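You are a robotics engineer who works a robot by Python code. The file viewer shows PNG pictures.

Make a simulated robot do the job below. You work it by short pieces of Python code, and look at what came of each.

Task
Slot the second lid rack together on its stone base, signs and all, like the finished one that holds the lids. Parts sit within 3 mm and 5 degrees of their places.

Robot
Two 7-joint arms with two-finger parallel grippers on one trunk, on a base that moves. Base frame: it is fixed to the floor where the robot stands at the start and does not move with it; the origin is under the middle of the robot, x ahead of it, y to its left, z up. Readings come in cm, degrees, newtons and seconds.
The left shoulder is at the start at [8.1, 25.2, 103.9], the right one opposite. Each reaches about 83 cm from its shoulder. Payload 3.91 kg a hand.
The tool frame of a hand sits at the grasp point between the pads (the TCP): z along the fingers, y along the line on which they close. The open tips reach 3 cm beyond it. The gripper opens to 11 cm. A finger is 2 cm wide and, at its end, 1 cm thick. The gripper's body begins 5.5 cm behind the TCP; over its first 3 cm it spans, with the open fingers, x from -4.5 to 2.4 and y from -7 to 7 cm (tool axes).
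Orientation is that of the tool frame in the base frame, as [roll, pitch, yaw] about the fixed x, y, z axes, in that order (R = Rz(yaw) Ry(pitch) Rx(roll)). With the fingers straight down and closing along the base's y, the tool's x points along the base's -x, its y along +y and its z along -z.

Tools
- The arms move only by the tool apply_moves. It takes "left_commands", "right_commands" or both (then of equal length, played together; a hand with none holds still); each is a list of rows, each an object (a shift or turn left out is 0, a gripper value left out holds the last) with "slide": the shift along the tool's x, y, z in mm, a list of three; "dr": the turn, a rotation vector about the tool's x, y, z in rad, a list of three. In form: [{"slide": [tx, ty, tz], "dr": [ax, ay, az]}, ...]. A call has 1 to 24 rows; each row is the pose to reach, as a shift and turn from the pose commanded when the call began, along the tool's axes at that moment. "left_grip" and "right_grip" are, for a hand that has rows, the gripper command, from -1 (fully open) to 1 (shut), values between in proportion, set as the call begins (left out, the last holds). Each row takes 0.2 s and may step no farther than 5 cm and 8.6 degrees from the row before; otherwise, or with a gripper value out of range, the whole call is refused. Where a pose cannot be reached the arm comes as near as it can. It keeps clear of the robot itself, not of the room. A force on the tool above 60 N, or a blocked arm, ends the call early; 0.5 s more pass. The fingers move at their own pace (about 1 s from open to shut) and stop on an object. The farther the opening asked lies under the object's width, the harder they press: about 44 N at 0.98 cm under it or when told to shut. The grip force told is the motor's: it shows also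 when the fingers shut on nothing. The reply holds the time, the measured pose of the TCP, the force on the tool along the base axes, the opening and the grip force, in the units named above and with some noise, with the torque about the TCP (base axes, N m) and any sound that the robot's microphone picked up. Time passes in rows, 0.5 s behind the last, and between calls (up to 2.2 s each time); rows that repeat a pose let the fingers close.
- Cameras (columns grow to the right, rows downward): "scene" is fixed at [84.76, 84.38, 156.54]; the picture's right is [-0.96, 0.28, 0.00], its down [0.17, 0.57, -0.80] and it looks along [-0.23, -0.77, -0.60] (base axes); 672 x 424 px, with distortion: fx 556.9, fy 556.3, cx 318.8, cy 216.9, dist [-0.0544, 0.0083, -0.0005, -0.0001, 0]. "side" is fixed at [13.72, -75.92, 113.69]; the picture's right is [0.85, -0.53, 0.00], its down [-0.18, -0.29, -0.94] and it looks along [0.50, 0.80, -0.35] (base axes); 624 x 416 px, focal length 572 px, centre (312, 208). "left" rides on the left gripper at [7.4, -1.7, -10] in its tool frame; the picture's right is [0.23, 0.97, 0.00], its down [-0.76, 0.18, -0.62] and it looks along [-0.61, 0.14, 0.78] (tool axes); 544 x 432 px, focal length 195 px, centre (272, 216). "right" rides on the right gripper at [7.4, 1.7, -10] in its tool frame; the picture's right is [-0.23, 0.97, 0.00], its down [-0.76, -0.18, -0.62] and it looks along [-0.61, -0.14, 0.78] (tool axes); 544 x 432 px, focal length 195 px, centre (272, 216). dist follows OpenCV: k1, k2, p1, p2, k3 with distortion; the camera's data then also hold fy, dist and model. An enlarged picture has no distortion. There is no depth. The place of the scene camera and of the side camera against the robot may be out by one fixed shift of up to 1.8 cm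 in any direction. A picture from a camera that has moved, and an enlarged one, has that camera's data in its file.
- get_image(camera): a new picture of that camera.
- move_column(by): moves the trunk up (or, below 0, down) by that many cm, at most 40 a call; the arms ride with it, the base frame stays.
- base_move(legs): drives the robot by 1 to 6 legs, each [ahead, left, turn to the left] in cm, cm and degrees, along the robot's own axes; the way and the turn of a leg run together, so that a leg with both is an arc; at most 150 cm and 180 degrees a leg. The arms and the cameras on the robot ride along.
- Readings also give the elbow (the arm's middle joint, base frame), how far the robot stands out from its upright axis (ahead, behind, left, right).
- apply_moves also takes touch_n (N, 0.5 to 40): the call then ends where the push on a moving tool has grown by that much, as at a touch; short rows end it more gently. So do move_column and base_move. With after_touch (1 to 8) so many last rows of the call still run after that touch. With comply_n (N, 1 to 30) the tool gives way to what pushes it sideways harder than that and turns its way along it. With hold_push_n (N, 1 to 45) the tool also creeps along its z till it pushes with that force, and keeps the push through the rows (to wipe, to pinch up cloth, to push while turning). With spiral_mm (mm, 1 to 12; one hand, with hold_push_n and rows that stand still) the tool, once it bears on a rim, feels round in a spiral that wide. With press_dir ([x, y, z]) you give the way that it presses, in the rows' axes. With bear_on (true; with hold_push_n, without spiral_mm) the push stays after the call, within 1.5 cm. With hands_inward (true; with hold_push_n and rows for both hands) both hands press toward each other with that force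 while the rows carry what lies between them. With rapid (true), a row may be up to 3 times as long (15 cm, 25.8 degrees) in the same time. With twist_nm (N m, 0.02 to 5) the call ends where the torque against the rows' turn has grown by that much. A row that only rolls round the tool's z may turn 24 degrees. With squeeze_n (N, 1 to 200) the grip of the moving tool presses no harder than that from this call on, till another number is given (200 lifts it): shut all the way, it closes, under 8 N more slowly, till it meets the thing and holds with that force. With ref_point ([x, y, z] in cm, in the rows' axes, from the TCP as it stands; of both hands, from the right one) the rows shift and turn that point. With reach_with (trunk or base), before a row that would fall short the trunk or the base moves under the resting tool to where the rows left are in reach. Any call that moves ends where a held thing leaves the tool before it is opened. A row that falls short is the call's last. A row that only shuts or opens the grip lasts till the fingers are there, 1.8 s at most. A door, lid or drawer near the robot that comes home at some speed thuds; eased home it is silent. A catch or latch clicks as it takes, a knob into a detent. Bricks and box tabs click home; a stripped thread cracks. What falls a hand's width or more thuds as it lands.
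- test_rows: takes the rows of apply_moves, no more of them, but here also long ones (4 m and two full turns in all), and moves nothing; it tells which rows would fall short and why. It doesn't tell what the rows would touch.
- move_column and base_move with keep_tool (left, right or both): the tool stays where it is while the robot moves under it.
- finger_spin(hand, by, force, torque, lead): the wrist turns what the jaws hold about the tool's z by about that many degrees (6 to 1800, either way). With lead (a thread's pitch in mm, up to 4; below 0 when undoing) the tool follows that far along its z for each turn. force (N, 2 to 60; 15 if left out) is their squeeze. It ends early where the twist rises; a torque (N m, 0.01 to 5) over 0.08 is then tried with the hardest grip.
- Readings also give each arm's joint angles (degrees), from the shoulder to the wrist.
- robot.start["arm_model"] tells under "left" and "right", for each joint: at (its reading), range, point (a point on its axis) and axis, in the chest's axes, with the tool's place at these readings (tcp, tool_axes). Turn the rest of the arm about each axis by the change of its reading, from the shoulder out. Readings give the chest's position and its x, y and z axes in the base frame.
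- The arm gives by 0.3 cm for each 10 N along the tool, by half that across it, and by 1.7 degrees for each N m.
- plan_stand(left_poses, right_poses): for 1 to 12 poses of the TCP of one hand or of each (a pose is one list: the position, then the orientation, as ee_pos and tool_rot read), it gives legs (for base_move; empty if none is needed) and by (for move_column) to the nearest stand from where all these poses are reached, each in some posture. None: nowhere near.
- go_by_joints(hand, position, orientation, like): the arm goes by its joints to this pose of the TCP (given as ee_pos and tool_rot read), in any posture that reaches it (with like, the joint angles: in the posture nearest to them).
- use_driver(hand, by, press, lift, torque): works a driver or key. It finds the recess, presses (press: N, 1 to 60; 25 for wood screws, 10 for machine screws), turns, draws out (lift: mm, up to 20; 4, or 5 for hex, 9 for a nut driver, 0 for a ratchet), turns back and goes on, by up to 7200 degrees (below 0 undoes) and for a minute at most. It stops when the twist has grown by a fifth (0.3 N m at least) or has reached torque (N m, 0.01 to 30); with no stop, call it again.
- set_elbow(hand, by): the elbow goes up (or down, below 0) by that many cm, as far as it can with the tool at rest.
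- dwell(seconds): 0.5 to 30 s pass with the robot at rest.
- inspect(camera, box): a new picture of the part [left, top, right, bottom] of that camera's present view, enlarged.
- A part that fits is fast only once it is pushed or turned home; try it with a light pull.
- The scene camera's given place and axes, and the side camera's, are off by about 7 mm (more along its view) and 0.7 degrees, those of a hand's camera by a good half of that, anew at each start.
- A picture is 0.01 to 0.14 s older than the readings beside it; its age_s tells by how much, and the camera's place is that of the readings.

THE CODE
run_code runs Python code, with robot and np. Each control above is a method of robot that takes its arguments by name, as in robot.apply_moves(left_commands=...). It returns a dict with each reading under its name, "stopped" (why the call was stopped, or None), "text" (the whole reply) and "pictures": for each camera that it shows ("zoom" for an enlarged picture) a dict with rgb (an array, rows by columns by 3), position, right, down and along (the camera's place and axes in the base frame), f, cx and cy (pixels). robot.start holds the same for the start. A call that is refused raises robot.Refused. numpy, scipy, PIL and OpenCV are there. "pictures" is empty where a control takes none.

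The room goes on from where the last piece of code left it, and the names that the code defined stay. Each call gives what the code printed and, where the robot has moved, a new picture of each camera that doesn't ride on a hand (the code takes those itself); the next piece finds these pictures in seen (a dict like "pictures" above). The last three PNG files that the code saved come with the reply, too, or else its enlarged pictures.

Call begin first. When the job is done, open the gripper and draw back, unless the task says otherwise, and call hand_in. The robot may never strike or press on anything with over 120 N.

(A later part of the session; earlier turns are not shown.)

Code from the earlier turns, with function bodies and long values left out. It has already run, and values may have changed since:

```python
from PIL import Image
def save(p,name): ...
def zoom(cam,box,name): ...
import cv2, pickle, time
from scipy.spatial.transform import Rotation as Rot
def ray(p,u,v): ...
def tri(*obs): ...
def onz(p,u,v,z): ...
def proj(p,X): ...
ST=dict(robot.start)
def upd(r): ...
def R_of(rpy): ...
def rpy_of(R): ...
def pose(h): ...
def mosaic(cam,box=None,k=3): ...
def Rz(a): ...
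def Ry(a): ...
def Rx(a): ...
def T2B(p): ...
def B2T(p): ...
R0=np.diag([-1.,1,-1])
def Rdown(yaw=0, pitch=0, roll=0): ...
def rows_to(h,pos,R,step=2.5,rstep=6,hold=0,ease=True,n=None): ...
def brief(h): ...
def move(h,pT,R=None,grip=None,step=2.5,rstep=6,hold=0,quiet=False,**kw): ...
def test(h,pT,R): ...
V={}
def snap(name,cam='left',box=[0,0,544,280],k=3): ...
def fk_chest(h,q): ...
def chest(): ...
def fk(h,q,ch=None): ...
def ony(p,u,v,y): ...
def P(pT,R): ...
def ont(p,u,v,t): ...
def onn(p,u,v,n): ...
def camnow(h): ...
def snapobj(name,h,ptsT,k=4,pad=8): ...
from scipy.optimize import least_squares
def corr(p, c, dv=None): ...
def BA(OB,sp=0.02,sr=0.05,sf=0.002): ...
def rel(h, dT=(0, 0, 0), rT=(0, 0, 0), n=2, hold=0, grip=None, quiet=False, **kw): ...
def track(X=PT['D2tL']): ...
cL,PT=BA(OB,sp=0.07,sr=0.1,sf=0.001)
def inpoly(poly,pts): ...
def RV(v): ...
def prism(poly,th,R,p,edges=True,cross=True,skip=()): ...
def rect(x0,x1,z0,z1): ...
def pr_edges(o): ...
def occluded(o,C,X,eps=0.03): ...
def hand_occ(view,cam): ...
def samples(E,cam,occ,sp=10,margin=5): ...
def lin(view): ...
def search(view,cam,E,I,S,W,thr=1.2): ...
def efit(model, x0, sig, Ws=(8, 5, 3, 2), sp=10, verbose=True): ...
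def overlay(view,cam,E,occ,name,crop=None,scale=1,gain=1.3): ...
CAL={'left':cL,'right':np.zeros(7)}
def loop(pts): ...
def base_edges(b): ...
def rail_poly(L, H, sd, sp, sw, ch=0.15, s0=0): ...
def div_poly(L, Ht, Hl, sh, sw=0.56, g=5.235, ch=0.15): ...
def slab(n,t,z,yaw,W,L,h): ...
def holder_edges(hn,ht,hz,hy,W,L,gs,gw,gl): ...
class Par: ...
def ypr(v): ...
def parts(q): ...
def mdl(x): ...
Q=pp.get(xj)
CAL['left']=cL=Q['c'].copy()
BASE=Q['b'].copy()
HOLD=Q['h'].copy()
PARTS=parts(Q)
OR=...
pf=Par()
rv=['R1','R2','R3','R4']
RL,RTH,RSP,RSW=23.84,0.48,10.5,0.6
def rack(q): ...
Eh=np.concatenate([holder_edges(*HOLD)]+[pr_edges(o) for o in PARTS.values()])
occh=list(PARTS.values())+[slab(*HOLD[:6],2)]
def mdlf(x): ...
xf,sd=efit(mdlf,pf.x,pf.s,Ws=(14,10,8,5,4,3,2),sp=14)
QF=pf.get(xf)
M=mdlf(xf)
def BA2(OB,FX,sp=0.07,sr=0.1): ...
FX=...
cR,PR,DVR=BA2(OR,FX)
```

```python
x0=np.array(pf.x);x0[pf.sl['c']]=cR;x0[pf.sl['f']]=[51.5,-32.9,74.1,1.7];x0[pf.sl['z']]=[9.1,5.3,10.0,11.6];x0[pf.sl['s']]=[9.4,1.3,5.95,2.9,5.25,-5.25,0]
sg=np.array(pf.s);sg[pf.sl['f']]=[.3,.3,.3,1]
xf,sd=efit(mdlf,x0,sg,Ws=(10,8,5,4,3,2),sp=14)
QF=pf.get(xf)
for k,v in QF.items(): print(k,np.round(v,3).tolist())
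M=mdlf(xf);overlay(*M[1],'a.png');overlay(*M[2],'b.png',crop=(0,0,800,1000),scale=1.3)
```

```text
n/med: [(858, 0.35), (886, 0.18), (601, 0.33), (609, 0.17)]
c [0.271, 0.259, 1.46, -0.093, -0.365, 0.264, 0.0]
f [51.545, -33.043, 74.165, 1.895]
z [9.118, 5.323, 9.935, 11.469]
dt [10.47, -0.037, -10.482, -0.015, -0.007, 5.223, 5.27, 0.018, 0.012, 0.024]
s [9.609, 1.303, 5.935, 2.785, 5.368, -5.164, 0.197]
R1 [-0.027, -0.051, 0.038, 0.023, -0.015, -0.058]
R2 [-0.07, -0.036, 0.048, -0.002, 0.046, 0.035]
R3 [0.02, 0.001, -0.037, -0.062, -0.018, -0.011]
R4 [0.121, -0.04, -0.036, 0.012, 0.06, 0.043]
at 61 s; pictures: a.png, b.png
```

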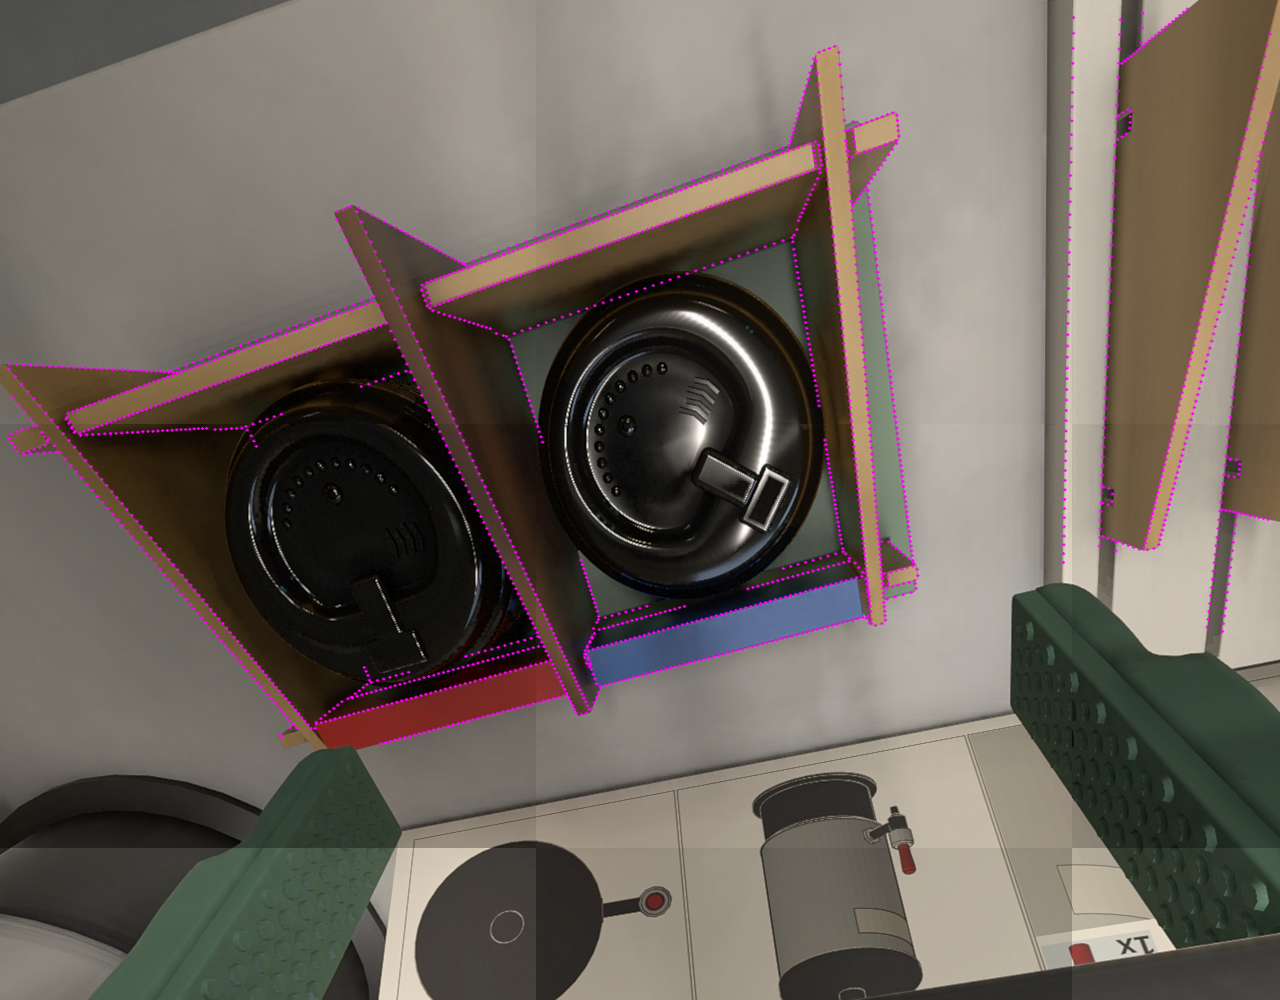

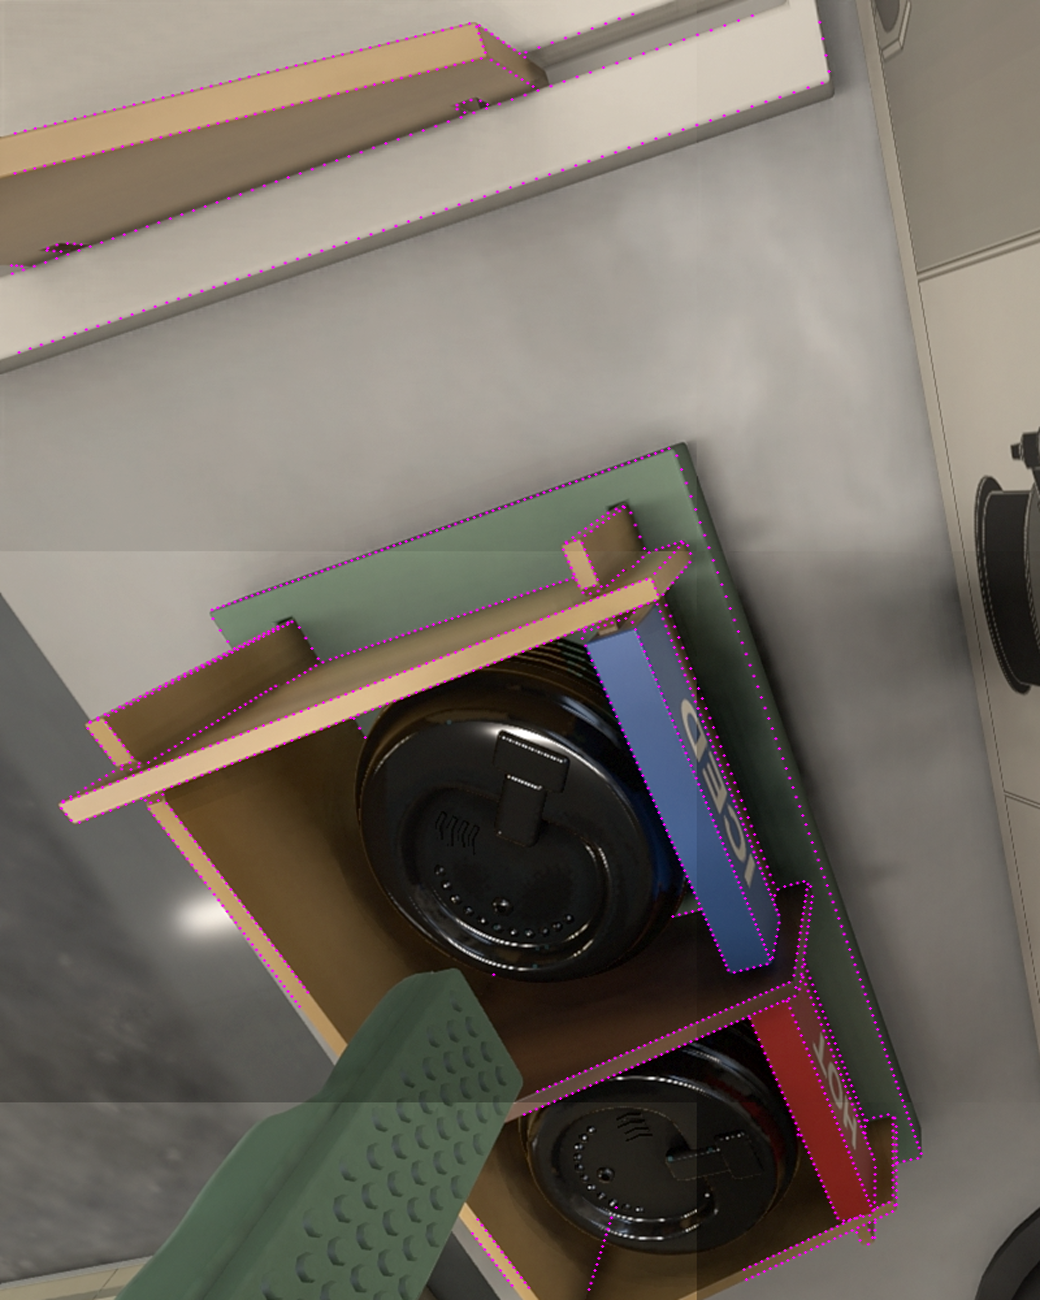

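```python
CAL['right']=QF['c'].copy();FIN=rack(QF)
TC={}
for h in('left','right'):
    vs=[v for v in V.values() if v.get('cam')==h and 'R' in v]
    Rs=[];ps=[]
    for v in vs:
        Rg=np.stack([v['right'],v['down'],v['along']],1);Rs.append(Rg.T@v['R']);ps.append(Rg.T@(v['tcp']-v['position']))
    TC[h]=(Rot.from_matrix(Rs).mean().as_matrix(),np.mean(ps,0));print(h,TC[h][1],np.std(ps,0))
def tool_of(cam,h):
    c=CAL[h];Rc=np.stack([cam['right'],cam['down'],cam['along']],1);Rg=Rc@RV(c[3:6]).T
    return cam['position']+Rg@(TC[h][1]-c[:3]),Rg@TC[h][0]
def eul(R): return Rot.from_matrix(R@R0).as_euler('xyz',degrees=True)
ZB=72.54
SC={}
SC['T']=prism(rail_poly(RL,10.33,6.62,RSP,RSW),RTH,PARTS['T']['R'],PARTS['T']['p'])
SC['Lo']=prism(rail_poly(RL,6.55,2.84,RSP,RSW),RTH,PARTS['Lo']['R'],PARTS['Lo']['p'])
for k in('D1','D2','D3'):
    H=PARTS[k]['p'][2]-ZB;SC[k]=prism(div_poly(13.35,H,H-4.83,2.5,sw=0.6),RTH,PARTS[k]['R'],PARTS[k]['p']-[0,0,H])
def scene(exclude=()):
    O=[o for k,o in SC.items() if k not in exclude]
    E=np.concatenate([base_edges(BASE),holder_edges(*HOLD)]+[pr_edges(o) for o in O])
    return E,O+[slab(*HOLD[:6],2),slab(*BASE[:6],2)]
NV=[0]
def look(h='left',box=[90,0,450,212],k=4,settle=True):
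    if settle: upd(robot.dwell(seconds=0.5))
    NV[0]+=1;v=snap('v%d'%NV[0],h,box,k);v['w']=ST[h+'_gripper_width'];return v
def locate(v,exclude=(),show='a.png',Ws=(12,8,5,3,2),extra=[],**kw):
    h=v['cam'];E,occ=scene(exclude);occ=occ+extra
    md=lambda x:[(v,corr(v,CAL[h],x),E,occ)]
    x,sd=efit(md,np.zeros(6),[.1,.1,.1,.15,.15,.15],Ws=Ws)
    cam=md(x)[0][1];p,R=tool_of(cam,h);v['dv']=x;v['true']=(p,R)
    print('true tcp',np.round(p,3).tolist(),eul(R),'dv',x,'sd',np.round(sd,3).tolist())
    if show: overlay(*md(x)[0],show,**kw)
    return p,R
def gw(w): return float(1-2*w/11.0)
r=move('left',[50,4.5,95],Rdown(-0.8),grip=gw(2.4))
r=move('left',[49.9,4.53,88],Rdown(-0.8));print(ST['left_joint angles'])
v=look();p,R=locate(v)
```

```text
left [ 0.05 -0.27 12.52] [0.12 0.08 0.07]
right [-0.05 -0.36 12.53] [0.07 0.09 0.06]
left T=[50.1   4.45 95.03] rpy=[ 0.5 -0.4 -1. ] F=[-0.34 -0.54 -0.6 ] M=[ 0.03 -0.01  0.  ] w=2.41 g=0.1 stop=None
left T=[49.91  4.47 87.95] rpy=[-0.2  0.3 -0.8] F=[ 0.1 -0.6 -0.5] M=[ 0.   -0.03  0.01] w=2.41 g=0.1 stop=None
[132.8, 27.0, -97.4, 122.5, -83.6, 82.7, -86.3]
n/med: [(1259, 0.5)]
true tcp [49.858, 4.432, 87.964] [-0.21  0.21 -0.85] dv [-0.03 -0.   -0.07 -0.11 -0.06 -0.07] sd [0.01, 0.005, 0.006, 0.016, 0.026, 0.008]
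at 67 s; pictures: scene, side, a.png
```

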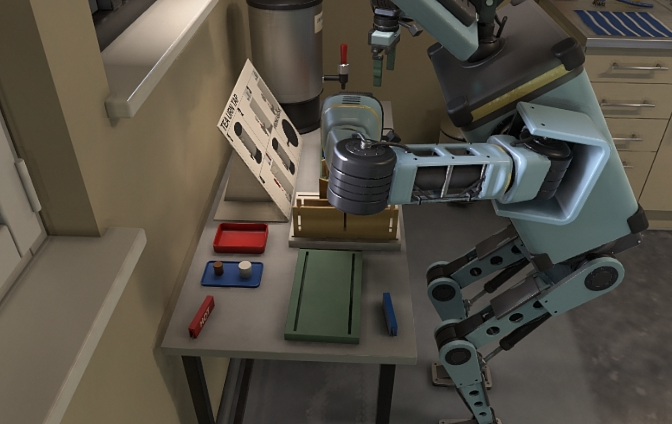

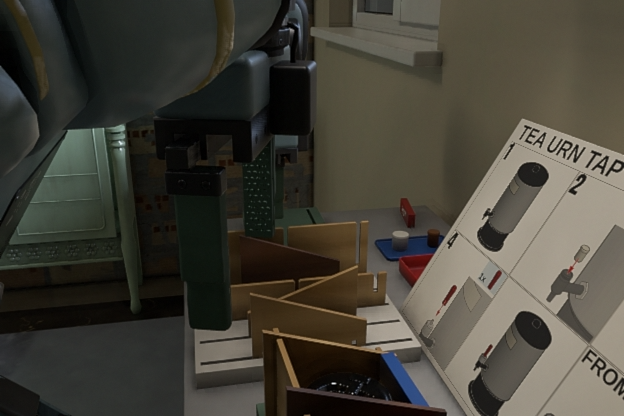

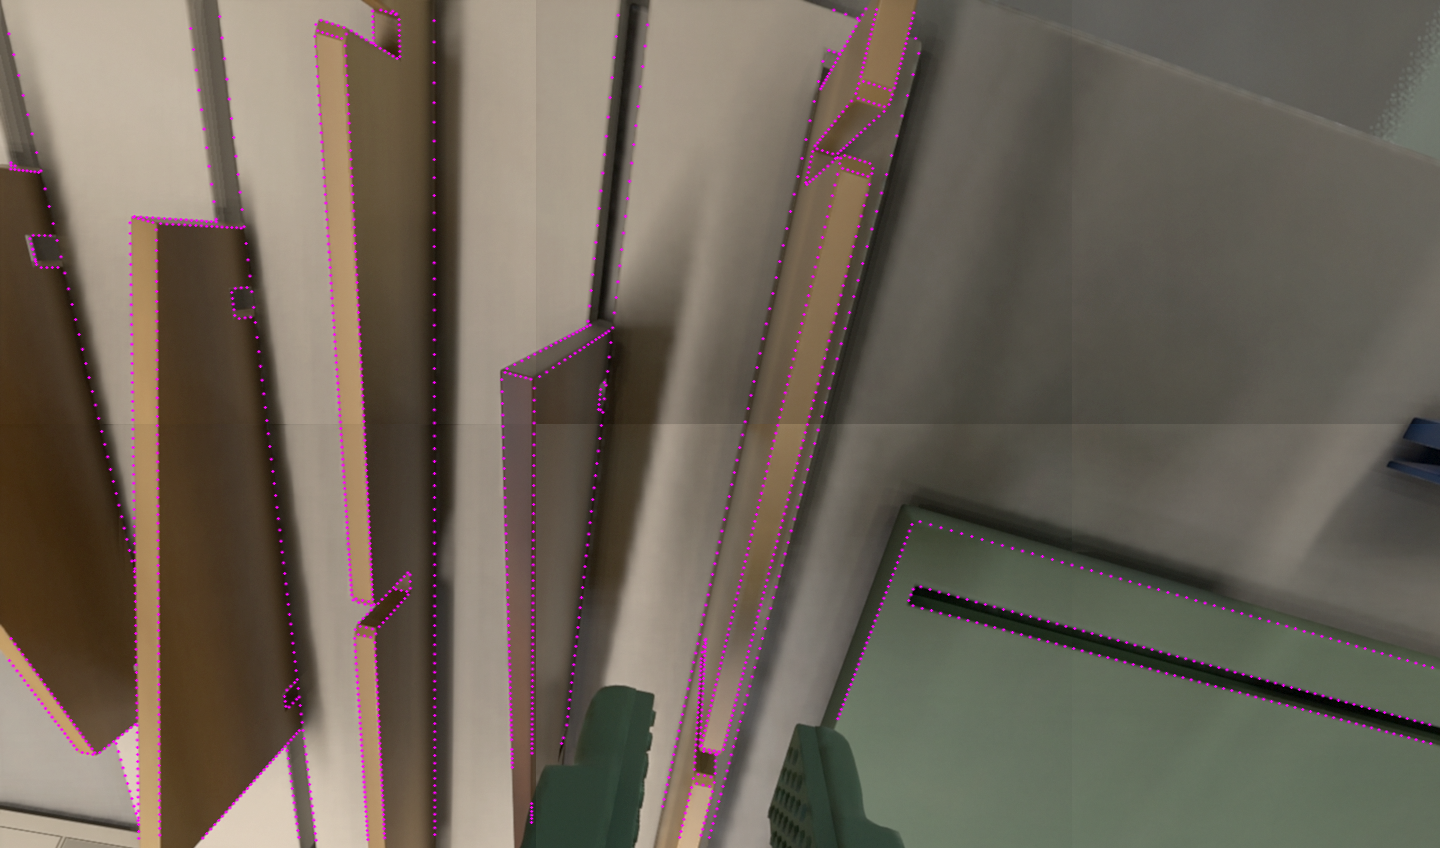

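```python
TC['left']=(TC['left'][0],np.array([0,-0.29,12.54]));TC['right']=(TC['right'][0],np.array([0,-0.29,12.54]))
cam=corr(v,cL,v['dv']);p,R=tool_of(cam,'left');print(p)
w=2.41
z=robot.inspect(camera='left',box=[215,155,325,243])['pictures']['zoom'];cz=corr(z,cL,v['dv'])
E=np.concatenate([loop([(-1,s*w/2,3),(1,s*w/2,3),(1,s*w/2,-1),(-1,s*w/2,-1)]) for s in(-1,1)])@R.T+p
overlay(z,cz,E,[],'a.png',scale=2,gain=1.8)
```

```text
[49.87  4.39 87.94]
at 67 s; pictures: a.png
```

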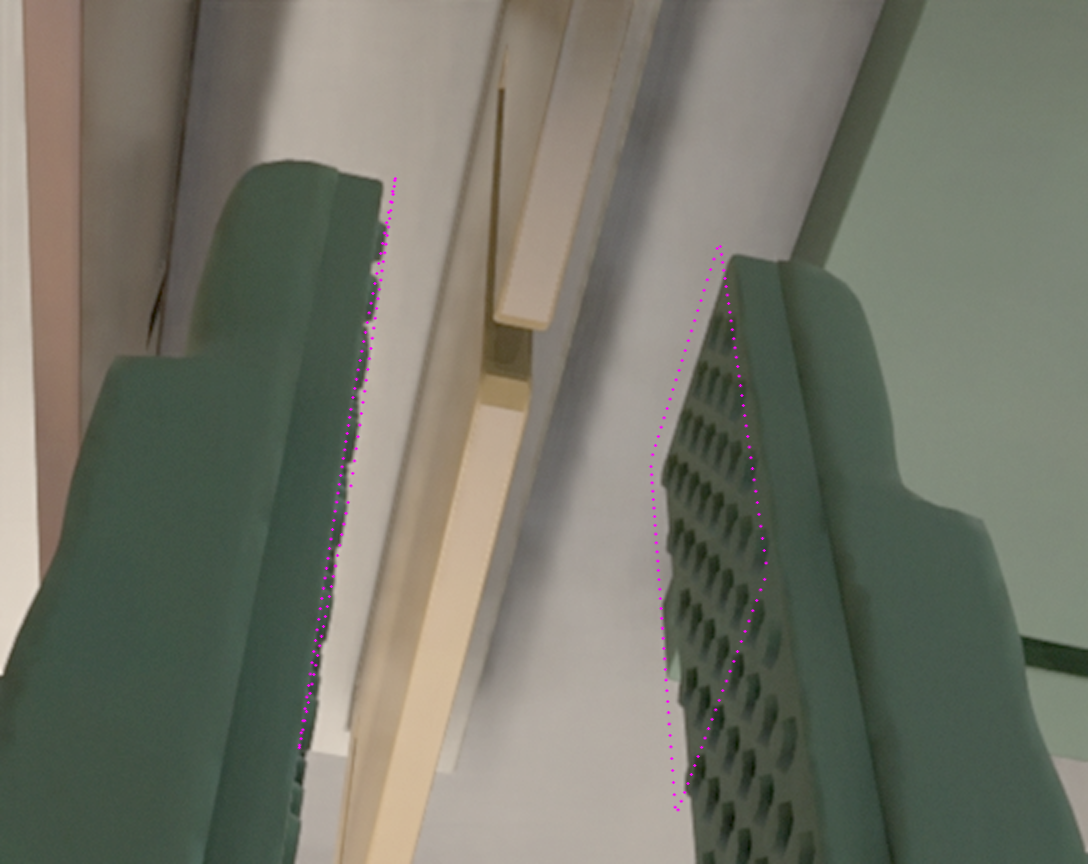

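```python
def Rt(yaw=0,pitch=0,roll=0): return Rz(yaw)@Ry(pitch)@Rx(roll)@R0
def go(h,cur,pT,RTg,step=1.0,rstep=6,hold=0,grip=None,n=None,quiet=False,**kw):
    p0,Ra=cur;d=Ra.T@(np.array(pT,float)-p0);rv=Rot.from_matrix(Ra.T@RTg).as_rotvec()
    if n is None: n=max(2,int(np.ceil(max(np.linalg.norm(d)/step,np.degrees(np.linalg.norm(rv))/rstep))))
    s=np.arange(1,n+1)/n
    if n>=4: s=0.6*s+0.4*(0.5-0.5*np.cos(np.pi*s))
    rows=[{'slide':[float(x) for x in d*10*k],'dr':[float(x) for x in rv*k]} for k in s]
    a={h+'_commands':rows+[rows[-1]]*hold}
    if grip is not None:a[h+'_grip']=grip
    r=upd(robot.apply_moves(**a,**kw))
    if not quiet or r['stopped']: print(brief(h))
    for l in r['text'].split('\n'):
        if 'reach' in l or 'sound' in l or 'heard' in l or 'micro' in l: print('  >>',l)
    return r
r=go('left',(p,R),[49.9,4.535,82.4],Rt(-0.79),touch_n=6)
v=look();p,R=locate(v)
```

```text
left T=[49.85  4.6  82.27] rpy=[-0.2  0.2 -0.8] F=[-0.25 -0.19  0.8 ] M=[0.   0.   0.01] w=2.41 g=0.1 stop=None
n/med: [(863, 0.4)]
true tcp [49.963, 4.475, 82.385] [-0.25  0.19 -0.83] dv [ 0.04  0.03 -0.12 -0.01 -0.02  0.08] sd [0.006, 0.003, 0.004, 0.014, 0.023, 0.01]
at 70 s; pictures: scene, side, a.png
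```

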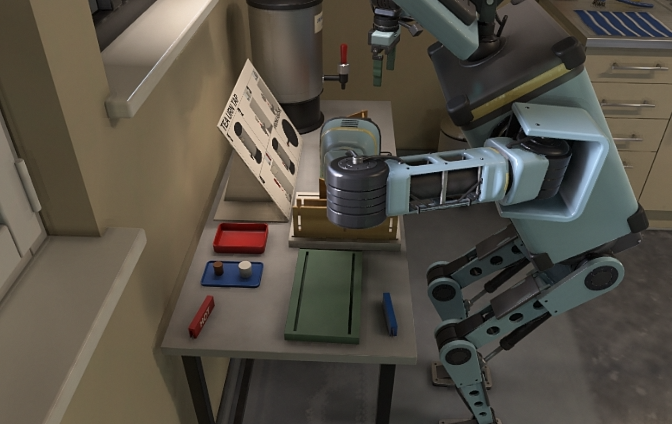

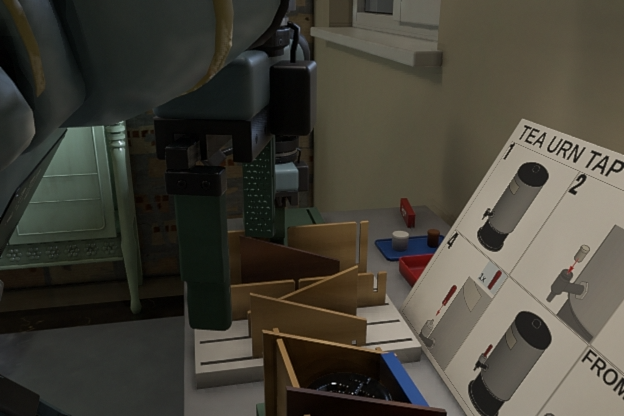

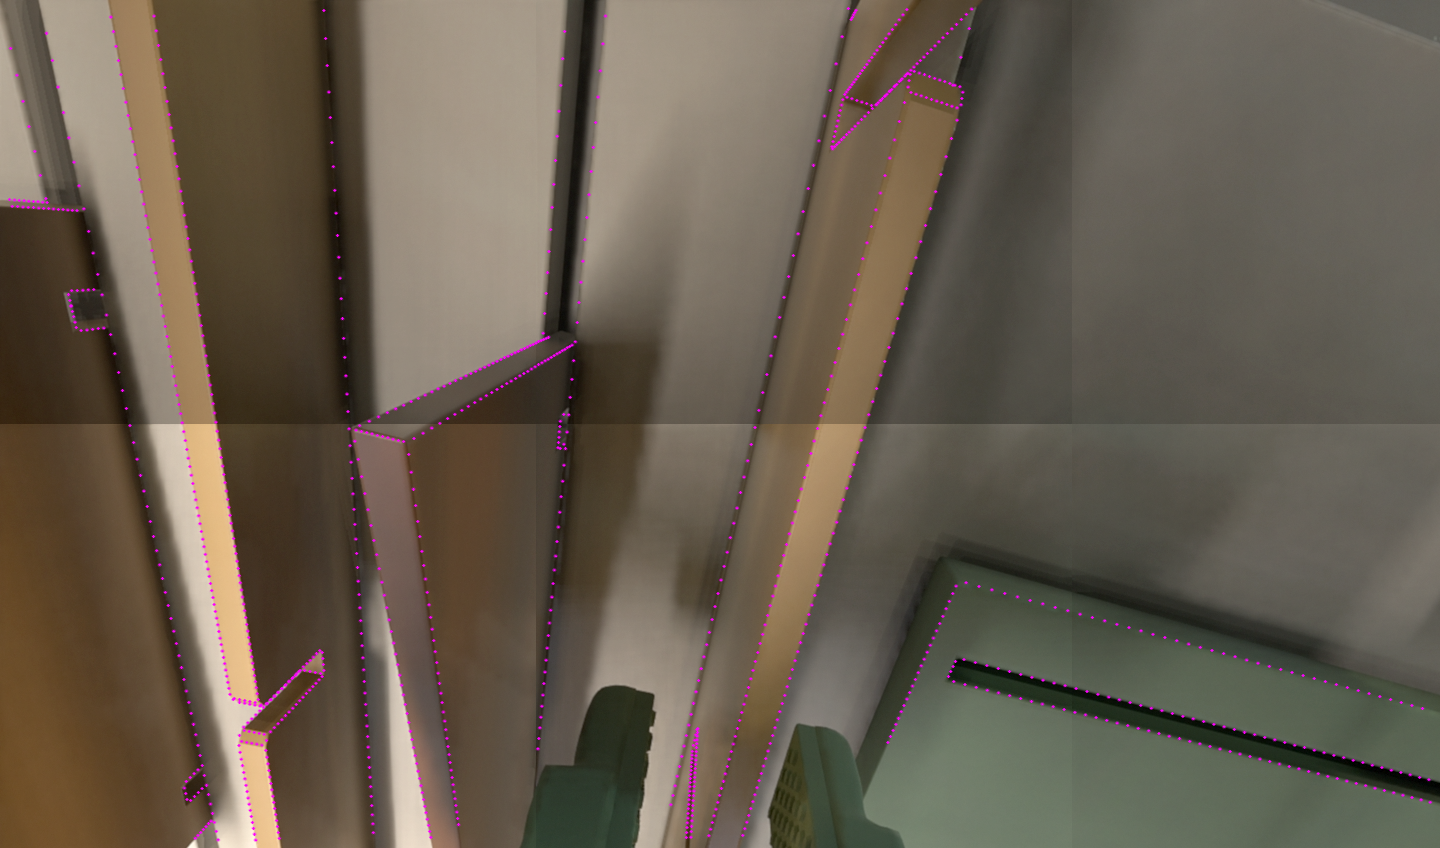

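```python
r=go('left',(p,R),[49.9,4.535,82.4],Rt(-0.79))
v=look();p,R=locate(v,show=None)
def grip(h,g,n=4,**kw):
    r=upd(robot.apply_moves(**{h+'_commands':[{}]*n,h+'_grip':g},**kw));print(brief(h));return r
r=grip('left',1.0,n=6)
```

```text
left T=[49.85  4.66 82.45] rpy=[ 0.2 -0.2 -0.9] F=[ 0.32 -0.31 -0.4 ] M=[-0.02  0.02 -0.05] w=2.41 g=0.1 stop=None
n/med: [(863, 0.38)]
true tcp [49.93, 4.551, 82.401] [ 0.3  -0.26 -0.83] dv [ 0.05 -0.14 -0.06 -0.18 -0.07  0.04] sd [0.005, 0.003, 0.004, 0.014, 0.022, 0.01]
left T=[49.85  4.65 82.45] rpy=[ 0.3 -0.2 -0.9] F=[-0.27 -1.05  0.4 ] M=[-0.08  0.01  0.03] w=0.42 g=44.1 stop=None
at 73 s; pictures: scene, side, 219_zoom.png, 220_zoom.png, 221_zoom.png
```

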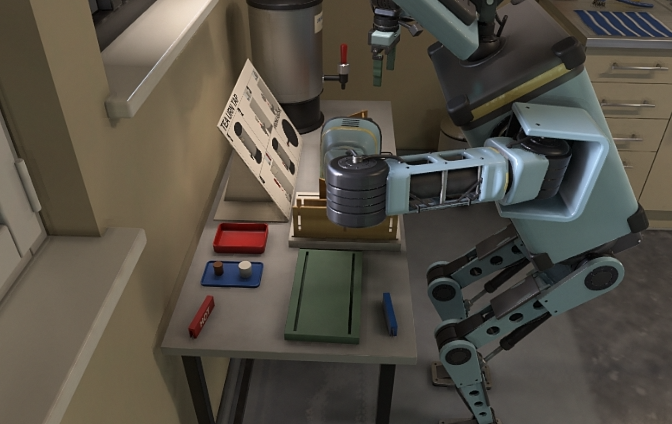

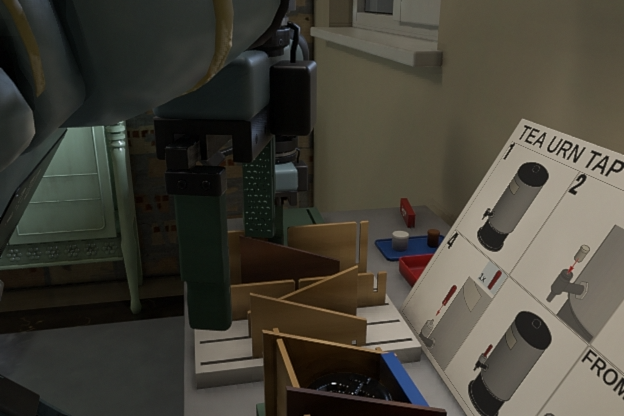

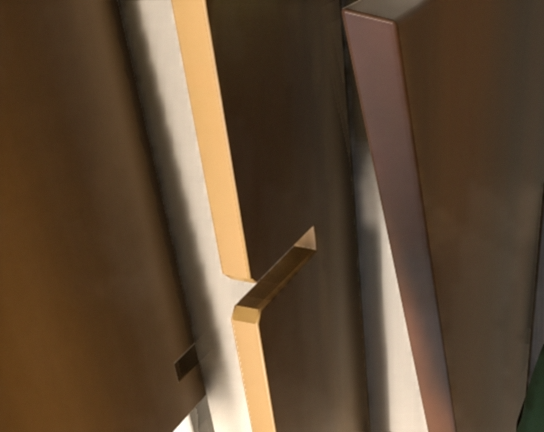

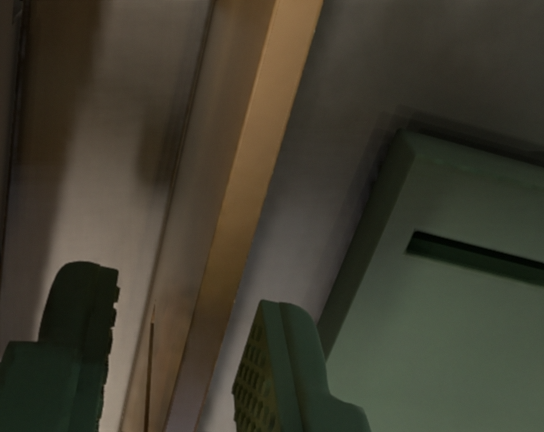

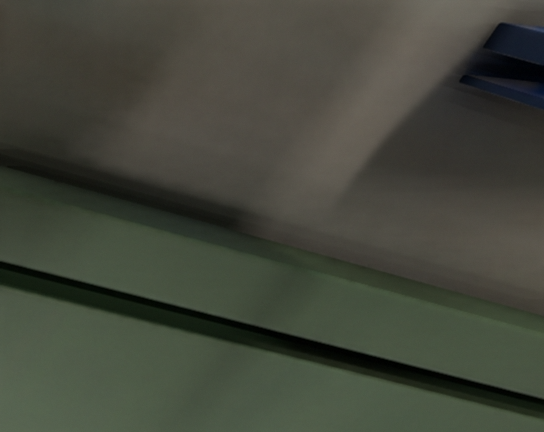

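```python
HELD={}
def take(k,cur,center=True):
    p,R=cur;o=SC.pop(k);Rl=R.T@o['R'];pl=R.T@(o['p']-p)
    if center:
        y=np.array([0,np.sign(Rl[1,1]),0.]);x=Rl[:,0]-y*(Rl[:,0]@y);x/=np.linalg.norm(x);Rl=np.stack([x,y,np.cross(x,y)],1);pl[1]=0
    HELD.clear();HELD.update(name=k,poly=o['poly'],th=o['th'],R=Rl,p=pl)
def held_obj(p,R,d=np.zeros(6)):
    D=RV(d[3:]);return prism(HELD['poly'],HELD['th'],R@D@HELD['R'],p+R@(D@HELD['p']+d[:3]))
def hfit(v,hs=(.05,.05,.02,.3,.1,.3),show='a.png',Ws=(12,8,5,3,2),update=False,use=None,**kw):
    h=v['cam'];E,occ=scene()
    if use is not None: E=use
    def md(x):
        cam=corr(v,CAL[h],x[:6]);o=held_obj(*tool_of(cam,h),x[6:])
        return [(v,cam,np.concatenate([E,pr_edges(o)]),occ+[o])]
    x,sd=efit(md,np.zeros(12),[.1,.1,.1,.15,.15,.15]+list(hs),Ws=Ws)
    cam=md(x)[0][1];p,R=tool_of(cam,h);v['dv']=x[:6];v['true']=(p,R);o=held_obj(p,R,x[6:])
    print('true tcp',np.round(p,3).tolist(),eul(R),'dv',x[:6],'held d',np.round(x[6:],3).tolist(),'sd',np.round(sd[6:],3).tolist())
    if show: overlay(*md(x)[0],show,**kw)
    if update:
        D=RV(x[9:]);HELD['R']=D@HELD['R'];HELD['p']=D@HELD['p']+x[6:9]
    return p,R,o
take('T',(p,R));print(HELD['p'],HELD['R'])
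v=look();p,R,o=hfit(v,update=True)
r=rel('left',(0,0,3),n=8,touch_n=10)
r=rel('left',(0,0,3),n=4)
v=look();p,R,o=hfit(v,show='b.png')
```

```text
[-1.51  0.   -0.47] [[-1.  0. -0.]
 [ 0.  1.  0.]
 [ 0.  0. -1.]]
n/med: [(825, 0.34)]
true tcp [49.938, 4.539, 82.382] [ 0.07 -0.26 -0.88] dv [ 0.06 -0.11 -0.07 -0.3  -0.07  0.01] held d [-0.026, 0.007, -0.006, 0.122, -0.016, -0.136] sd [0.007, 0.005, 0.018, 0.056, 0.07, 0.039]
left T=[49.89  4.67 85.44] rpy=[ 0.3 -0.2 -0.8] F=[-0.1  0.6 -1.2] M=[ 0.01 -0.02  0.  ] w=0.42 g=44.4 stop=None
left T=[49.81  4.75 88.49] rpy=[ 0.3 -0.1 -0.8] F=[ 0.82  0.39 -1.2 ] M=[-0.01  0.02 -0.02] w=0.42 g=43.8 stop=None
n/med: [(1205, 0.44)]
true tcp [49.843, 4.592, 88.414] [ 0.29 -0.24 -0.86] dv [ 0.22 -0.02 -0.13  0.06 -0.1  -0.06] held d [-0.052, -0.176, 0.01, -0.19, -0.015, 0.759] sd [0.006, 0.005, 0.02, 0.033, 0.069, 0.041]
at 77 s; pictures: scene, side, a.png, b.png
```

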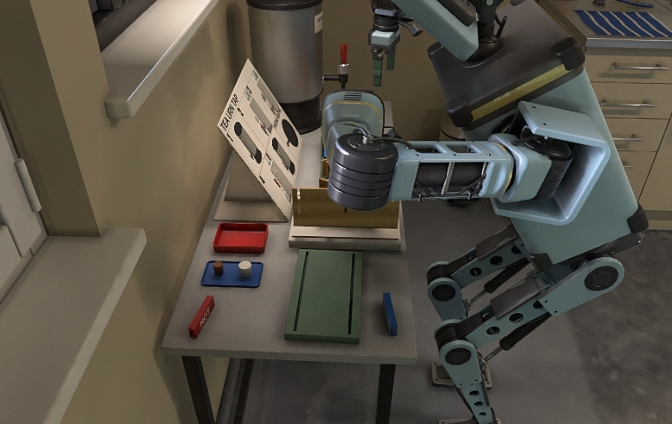

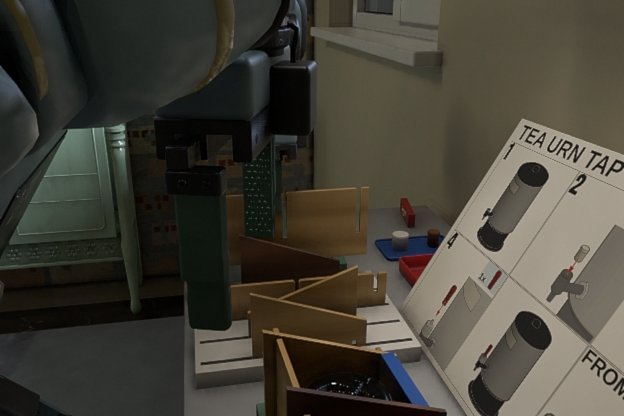

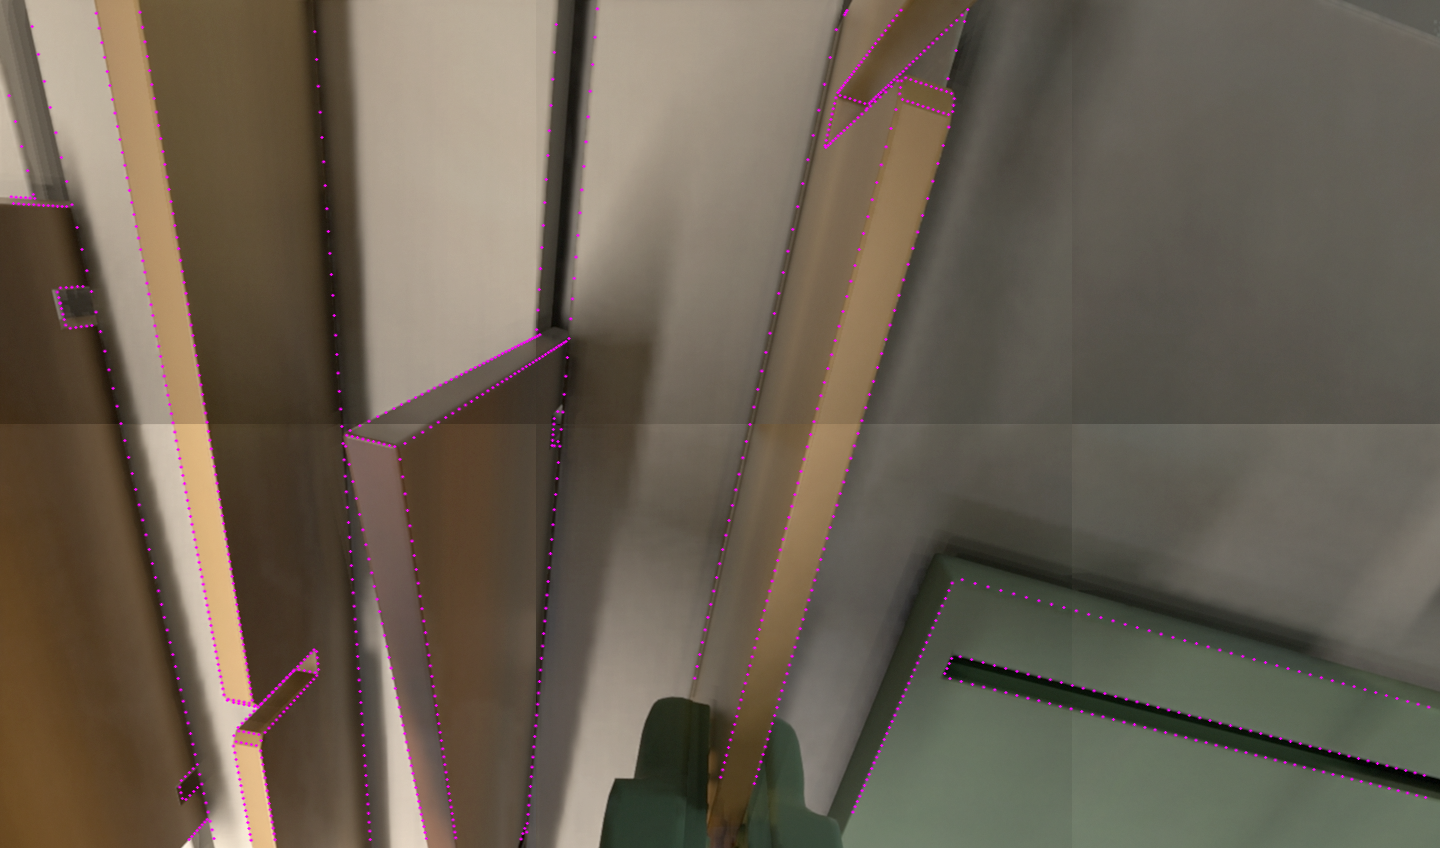

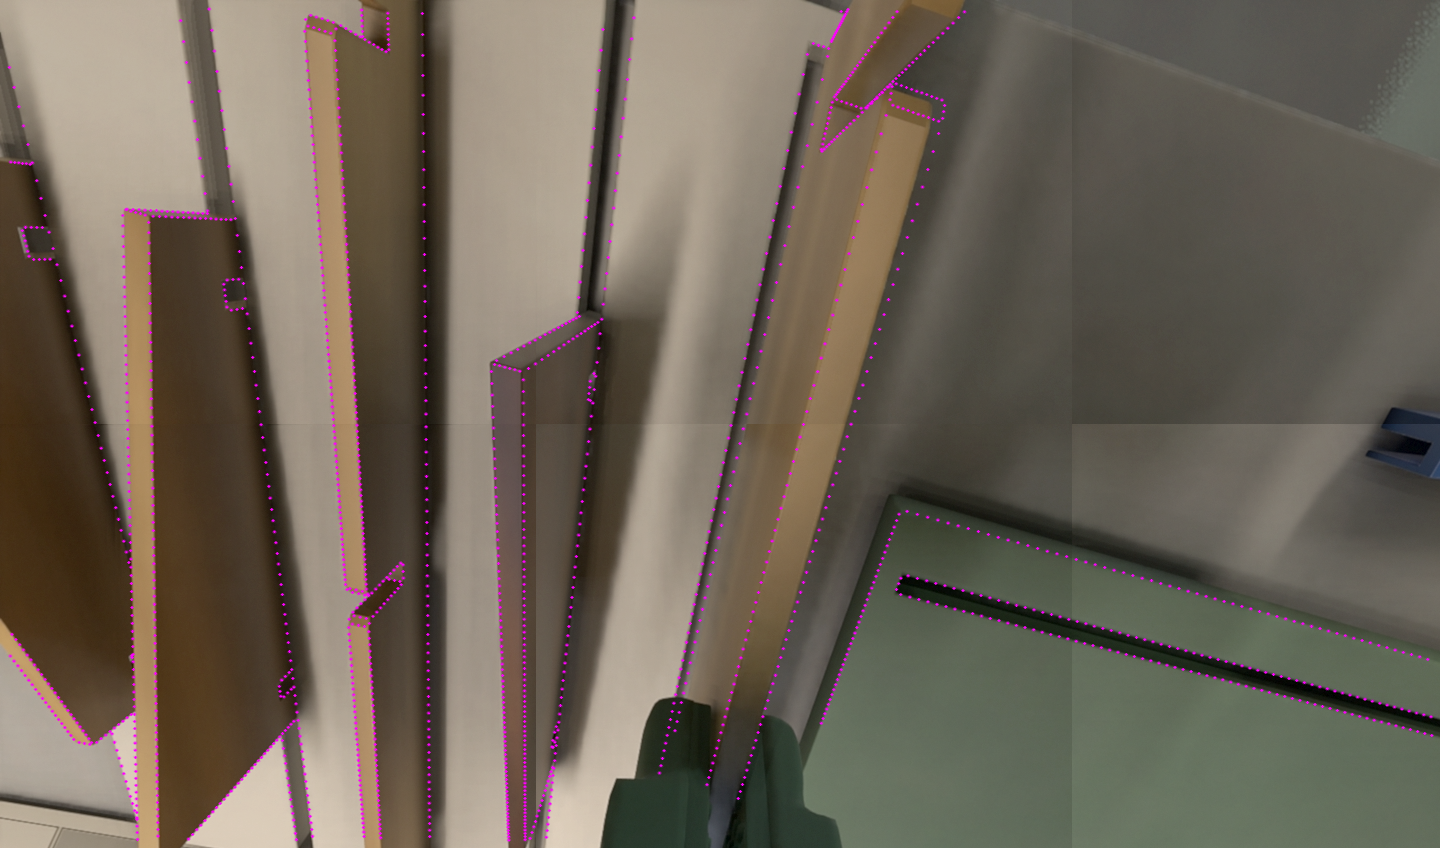

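```python
p,R,o=hfit(v,hs=(.1,.15,.1,1,.5,1.5),Ws=(25,16,10,6,3,2),show='b.png',crop=(560,0,1060,848),scale=1.6)
z=zoom('side',[215,175,385,288],'a.png')
```

```text
n/med: [(1254, 0.42)]
true tcp [49.843, 4.592, 88.415] [ 0.29 -0.24 -0.86] dv [ 0.22 -0.02 -0.13  0.06 -0.1  -0.06] held d [0.013, -0.089, 0.437, 1.521, -2.366, 0.412] sd [0.009, 0.007, 0.046, 0.036, 0.117, 0.03]
at 77 s; pictures: b.png, a.png
```

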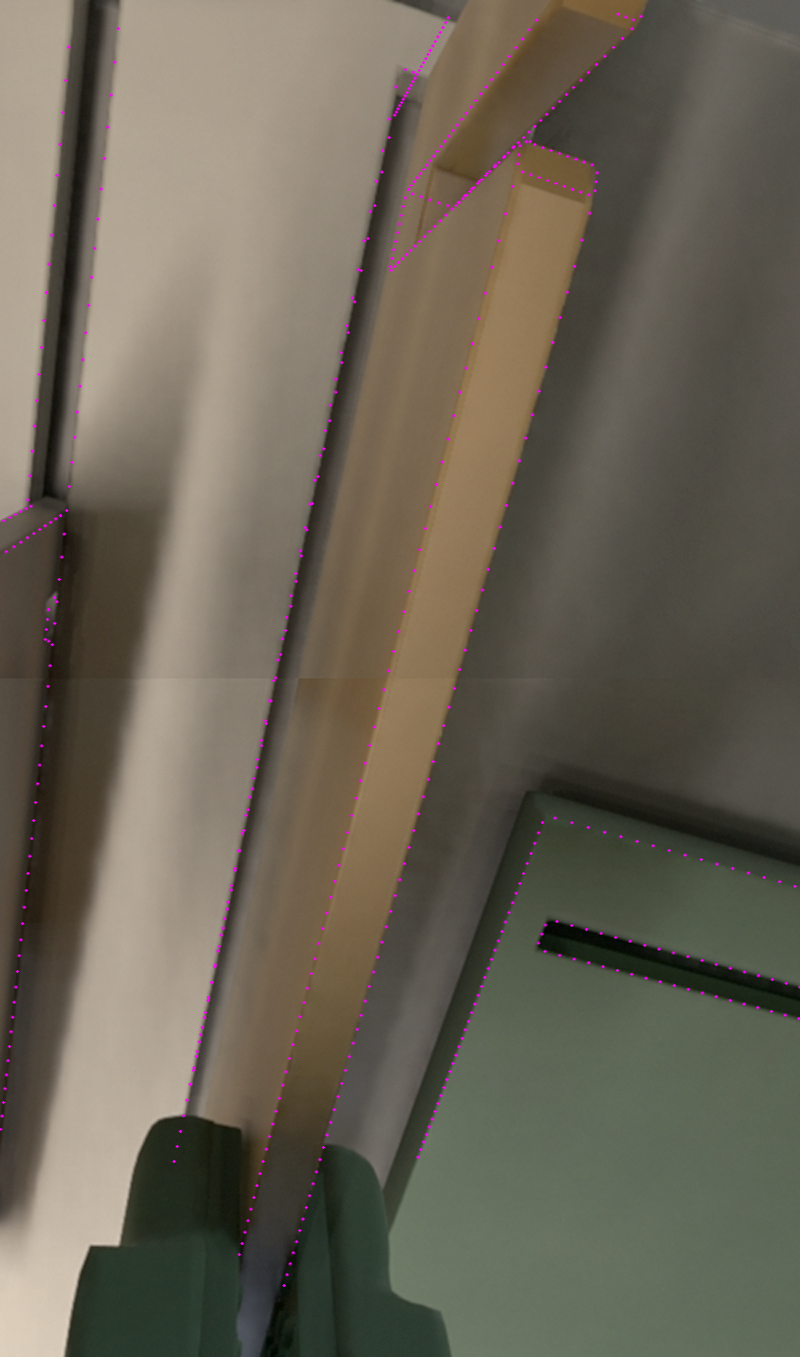

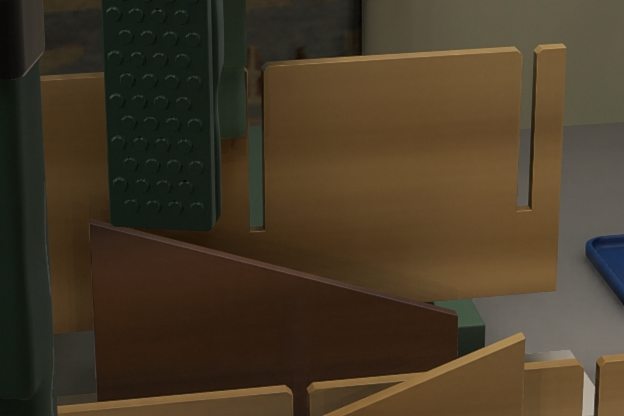

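```python
r=move('left',[54,20.5,90],Rdown(-0.8),step=2)
r=move('left',[55,20.5,88],Rdown(87.72),step=2,rstep=5);print(ST['left_joint angles'])
v=look()
HELD0=dict(HELD)
p,R,o=hfit(v,hs=(.05,.15,.03,1,.2,1.5),Ws=(25,16,10,6,3,2),show='a.png')
```

```text
left T=[53.91 20.57 89.85] rpy=[ 0.3 -0.2 -0.9] F=[0.16 0.16 0.4 ] M=[-0.    0.01 -0.05] w=0.42 g=43.9 stop=None
left T=[55.05 20.38 88.11] rpy=[ 0.   0.2 87.8] F=[-0.86  0.65 -1.3 ] M=[-0.01 -0.01 -0.01] w=0.42 g=44.0 stop=None
[137.3, 53.1, -103.0, 121.9, -83.4, 84.1, -24.8]
n/med: [(570, 0.15)]
true tcp [54.974, 20.364, 88.15] [-0.08  0.32 87.8 ] dv [ 0.03  0.02  0.04 -0.17 -0.02  0.01] held d [-0.088, -0.111, 0.014, -0.424, -0.172, 0.051] sd [0.006, 0.005, 0.03, 0.023, 0.062, 0.03]
at 84 s; pictures: scene, side, a.png
```

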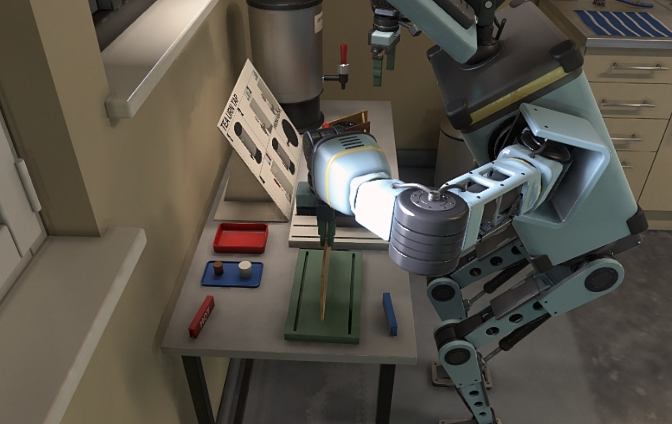

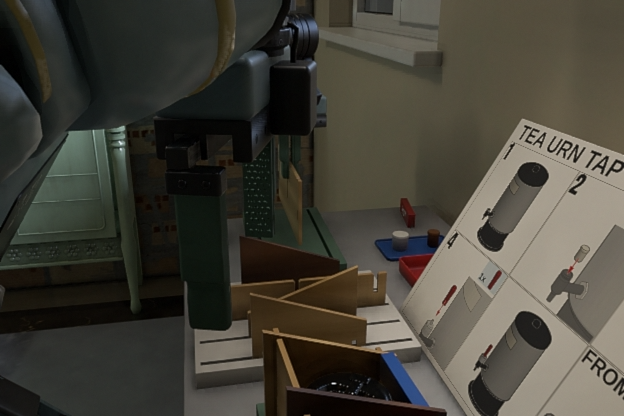

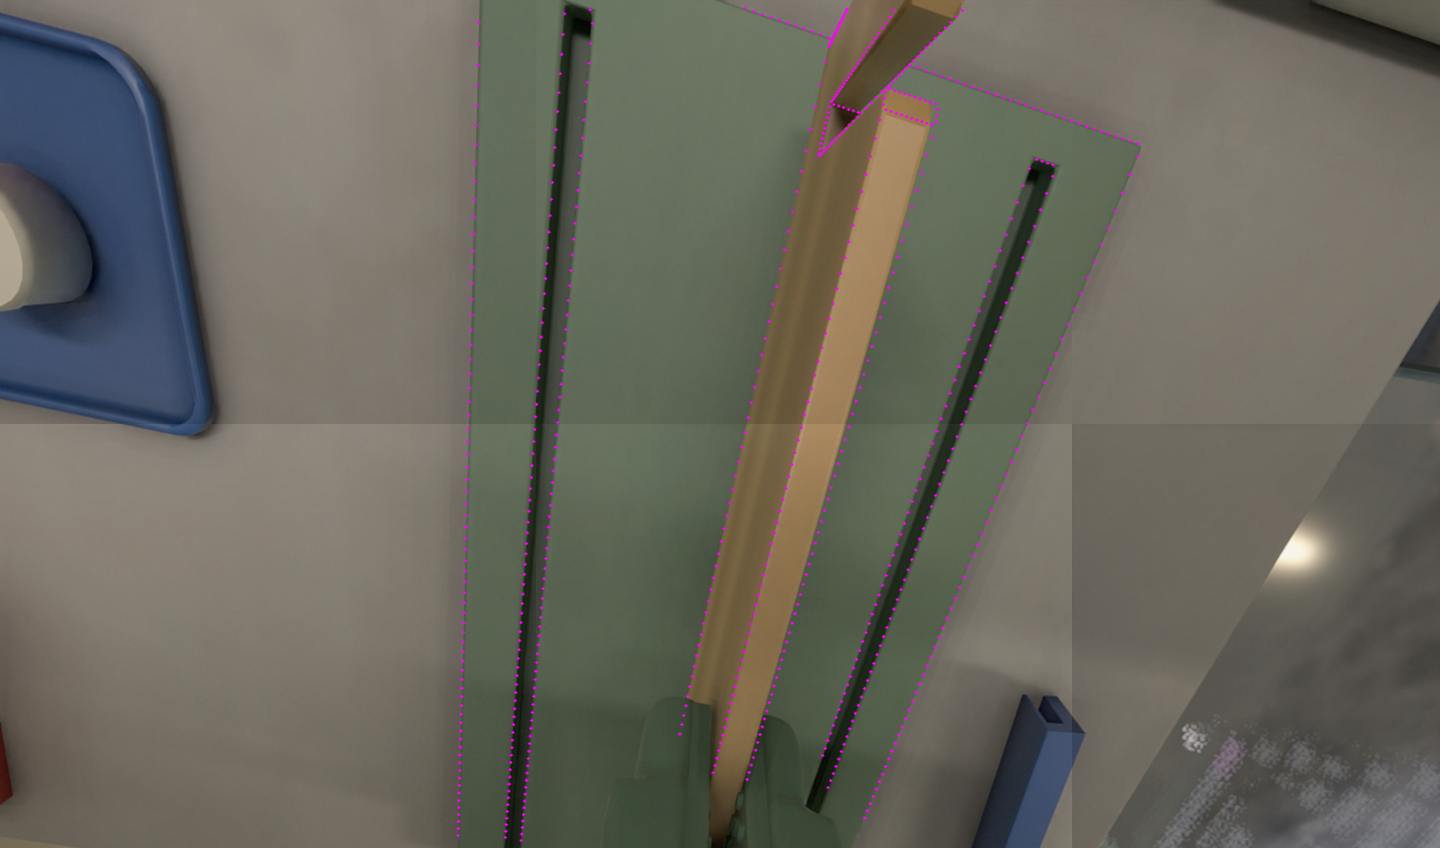

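```python
print([k for k in V if k[0]=='v'])
def cr(v,b,s=3,gain=1.6):
    im=v['rgb'][b[1]:b[3],b[0]:b[2]];return cv2.resize((255*(im/255.)**(1/gain)).astype(np.uint8),None,fx=s,fy=s,interpolation=cv2.INTER_CUBIC)
a=np.hstack([cr(V[k],(800,0,980,180)) for k in('v4','v5','v6')]);b=np.hstack([cr(V[k],(640,660,820,840)) for k in('v4','v5','v6')])
Image.fromarray(np.vstack([a,b])).save('a.png')
```

```text
['v1', 'v2', 'v3', 'v4', 'v5', 'v6']
at 84 s; pictures: a.png
```

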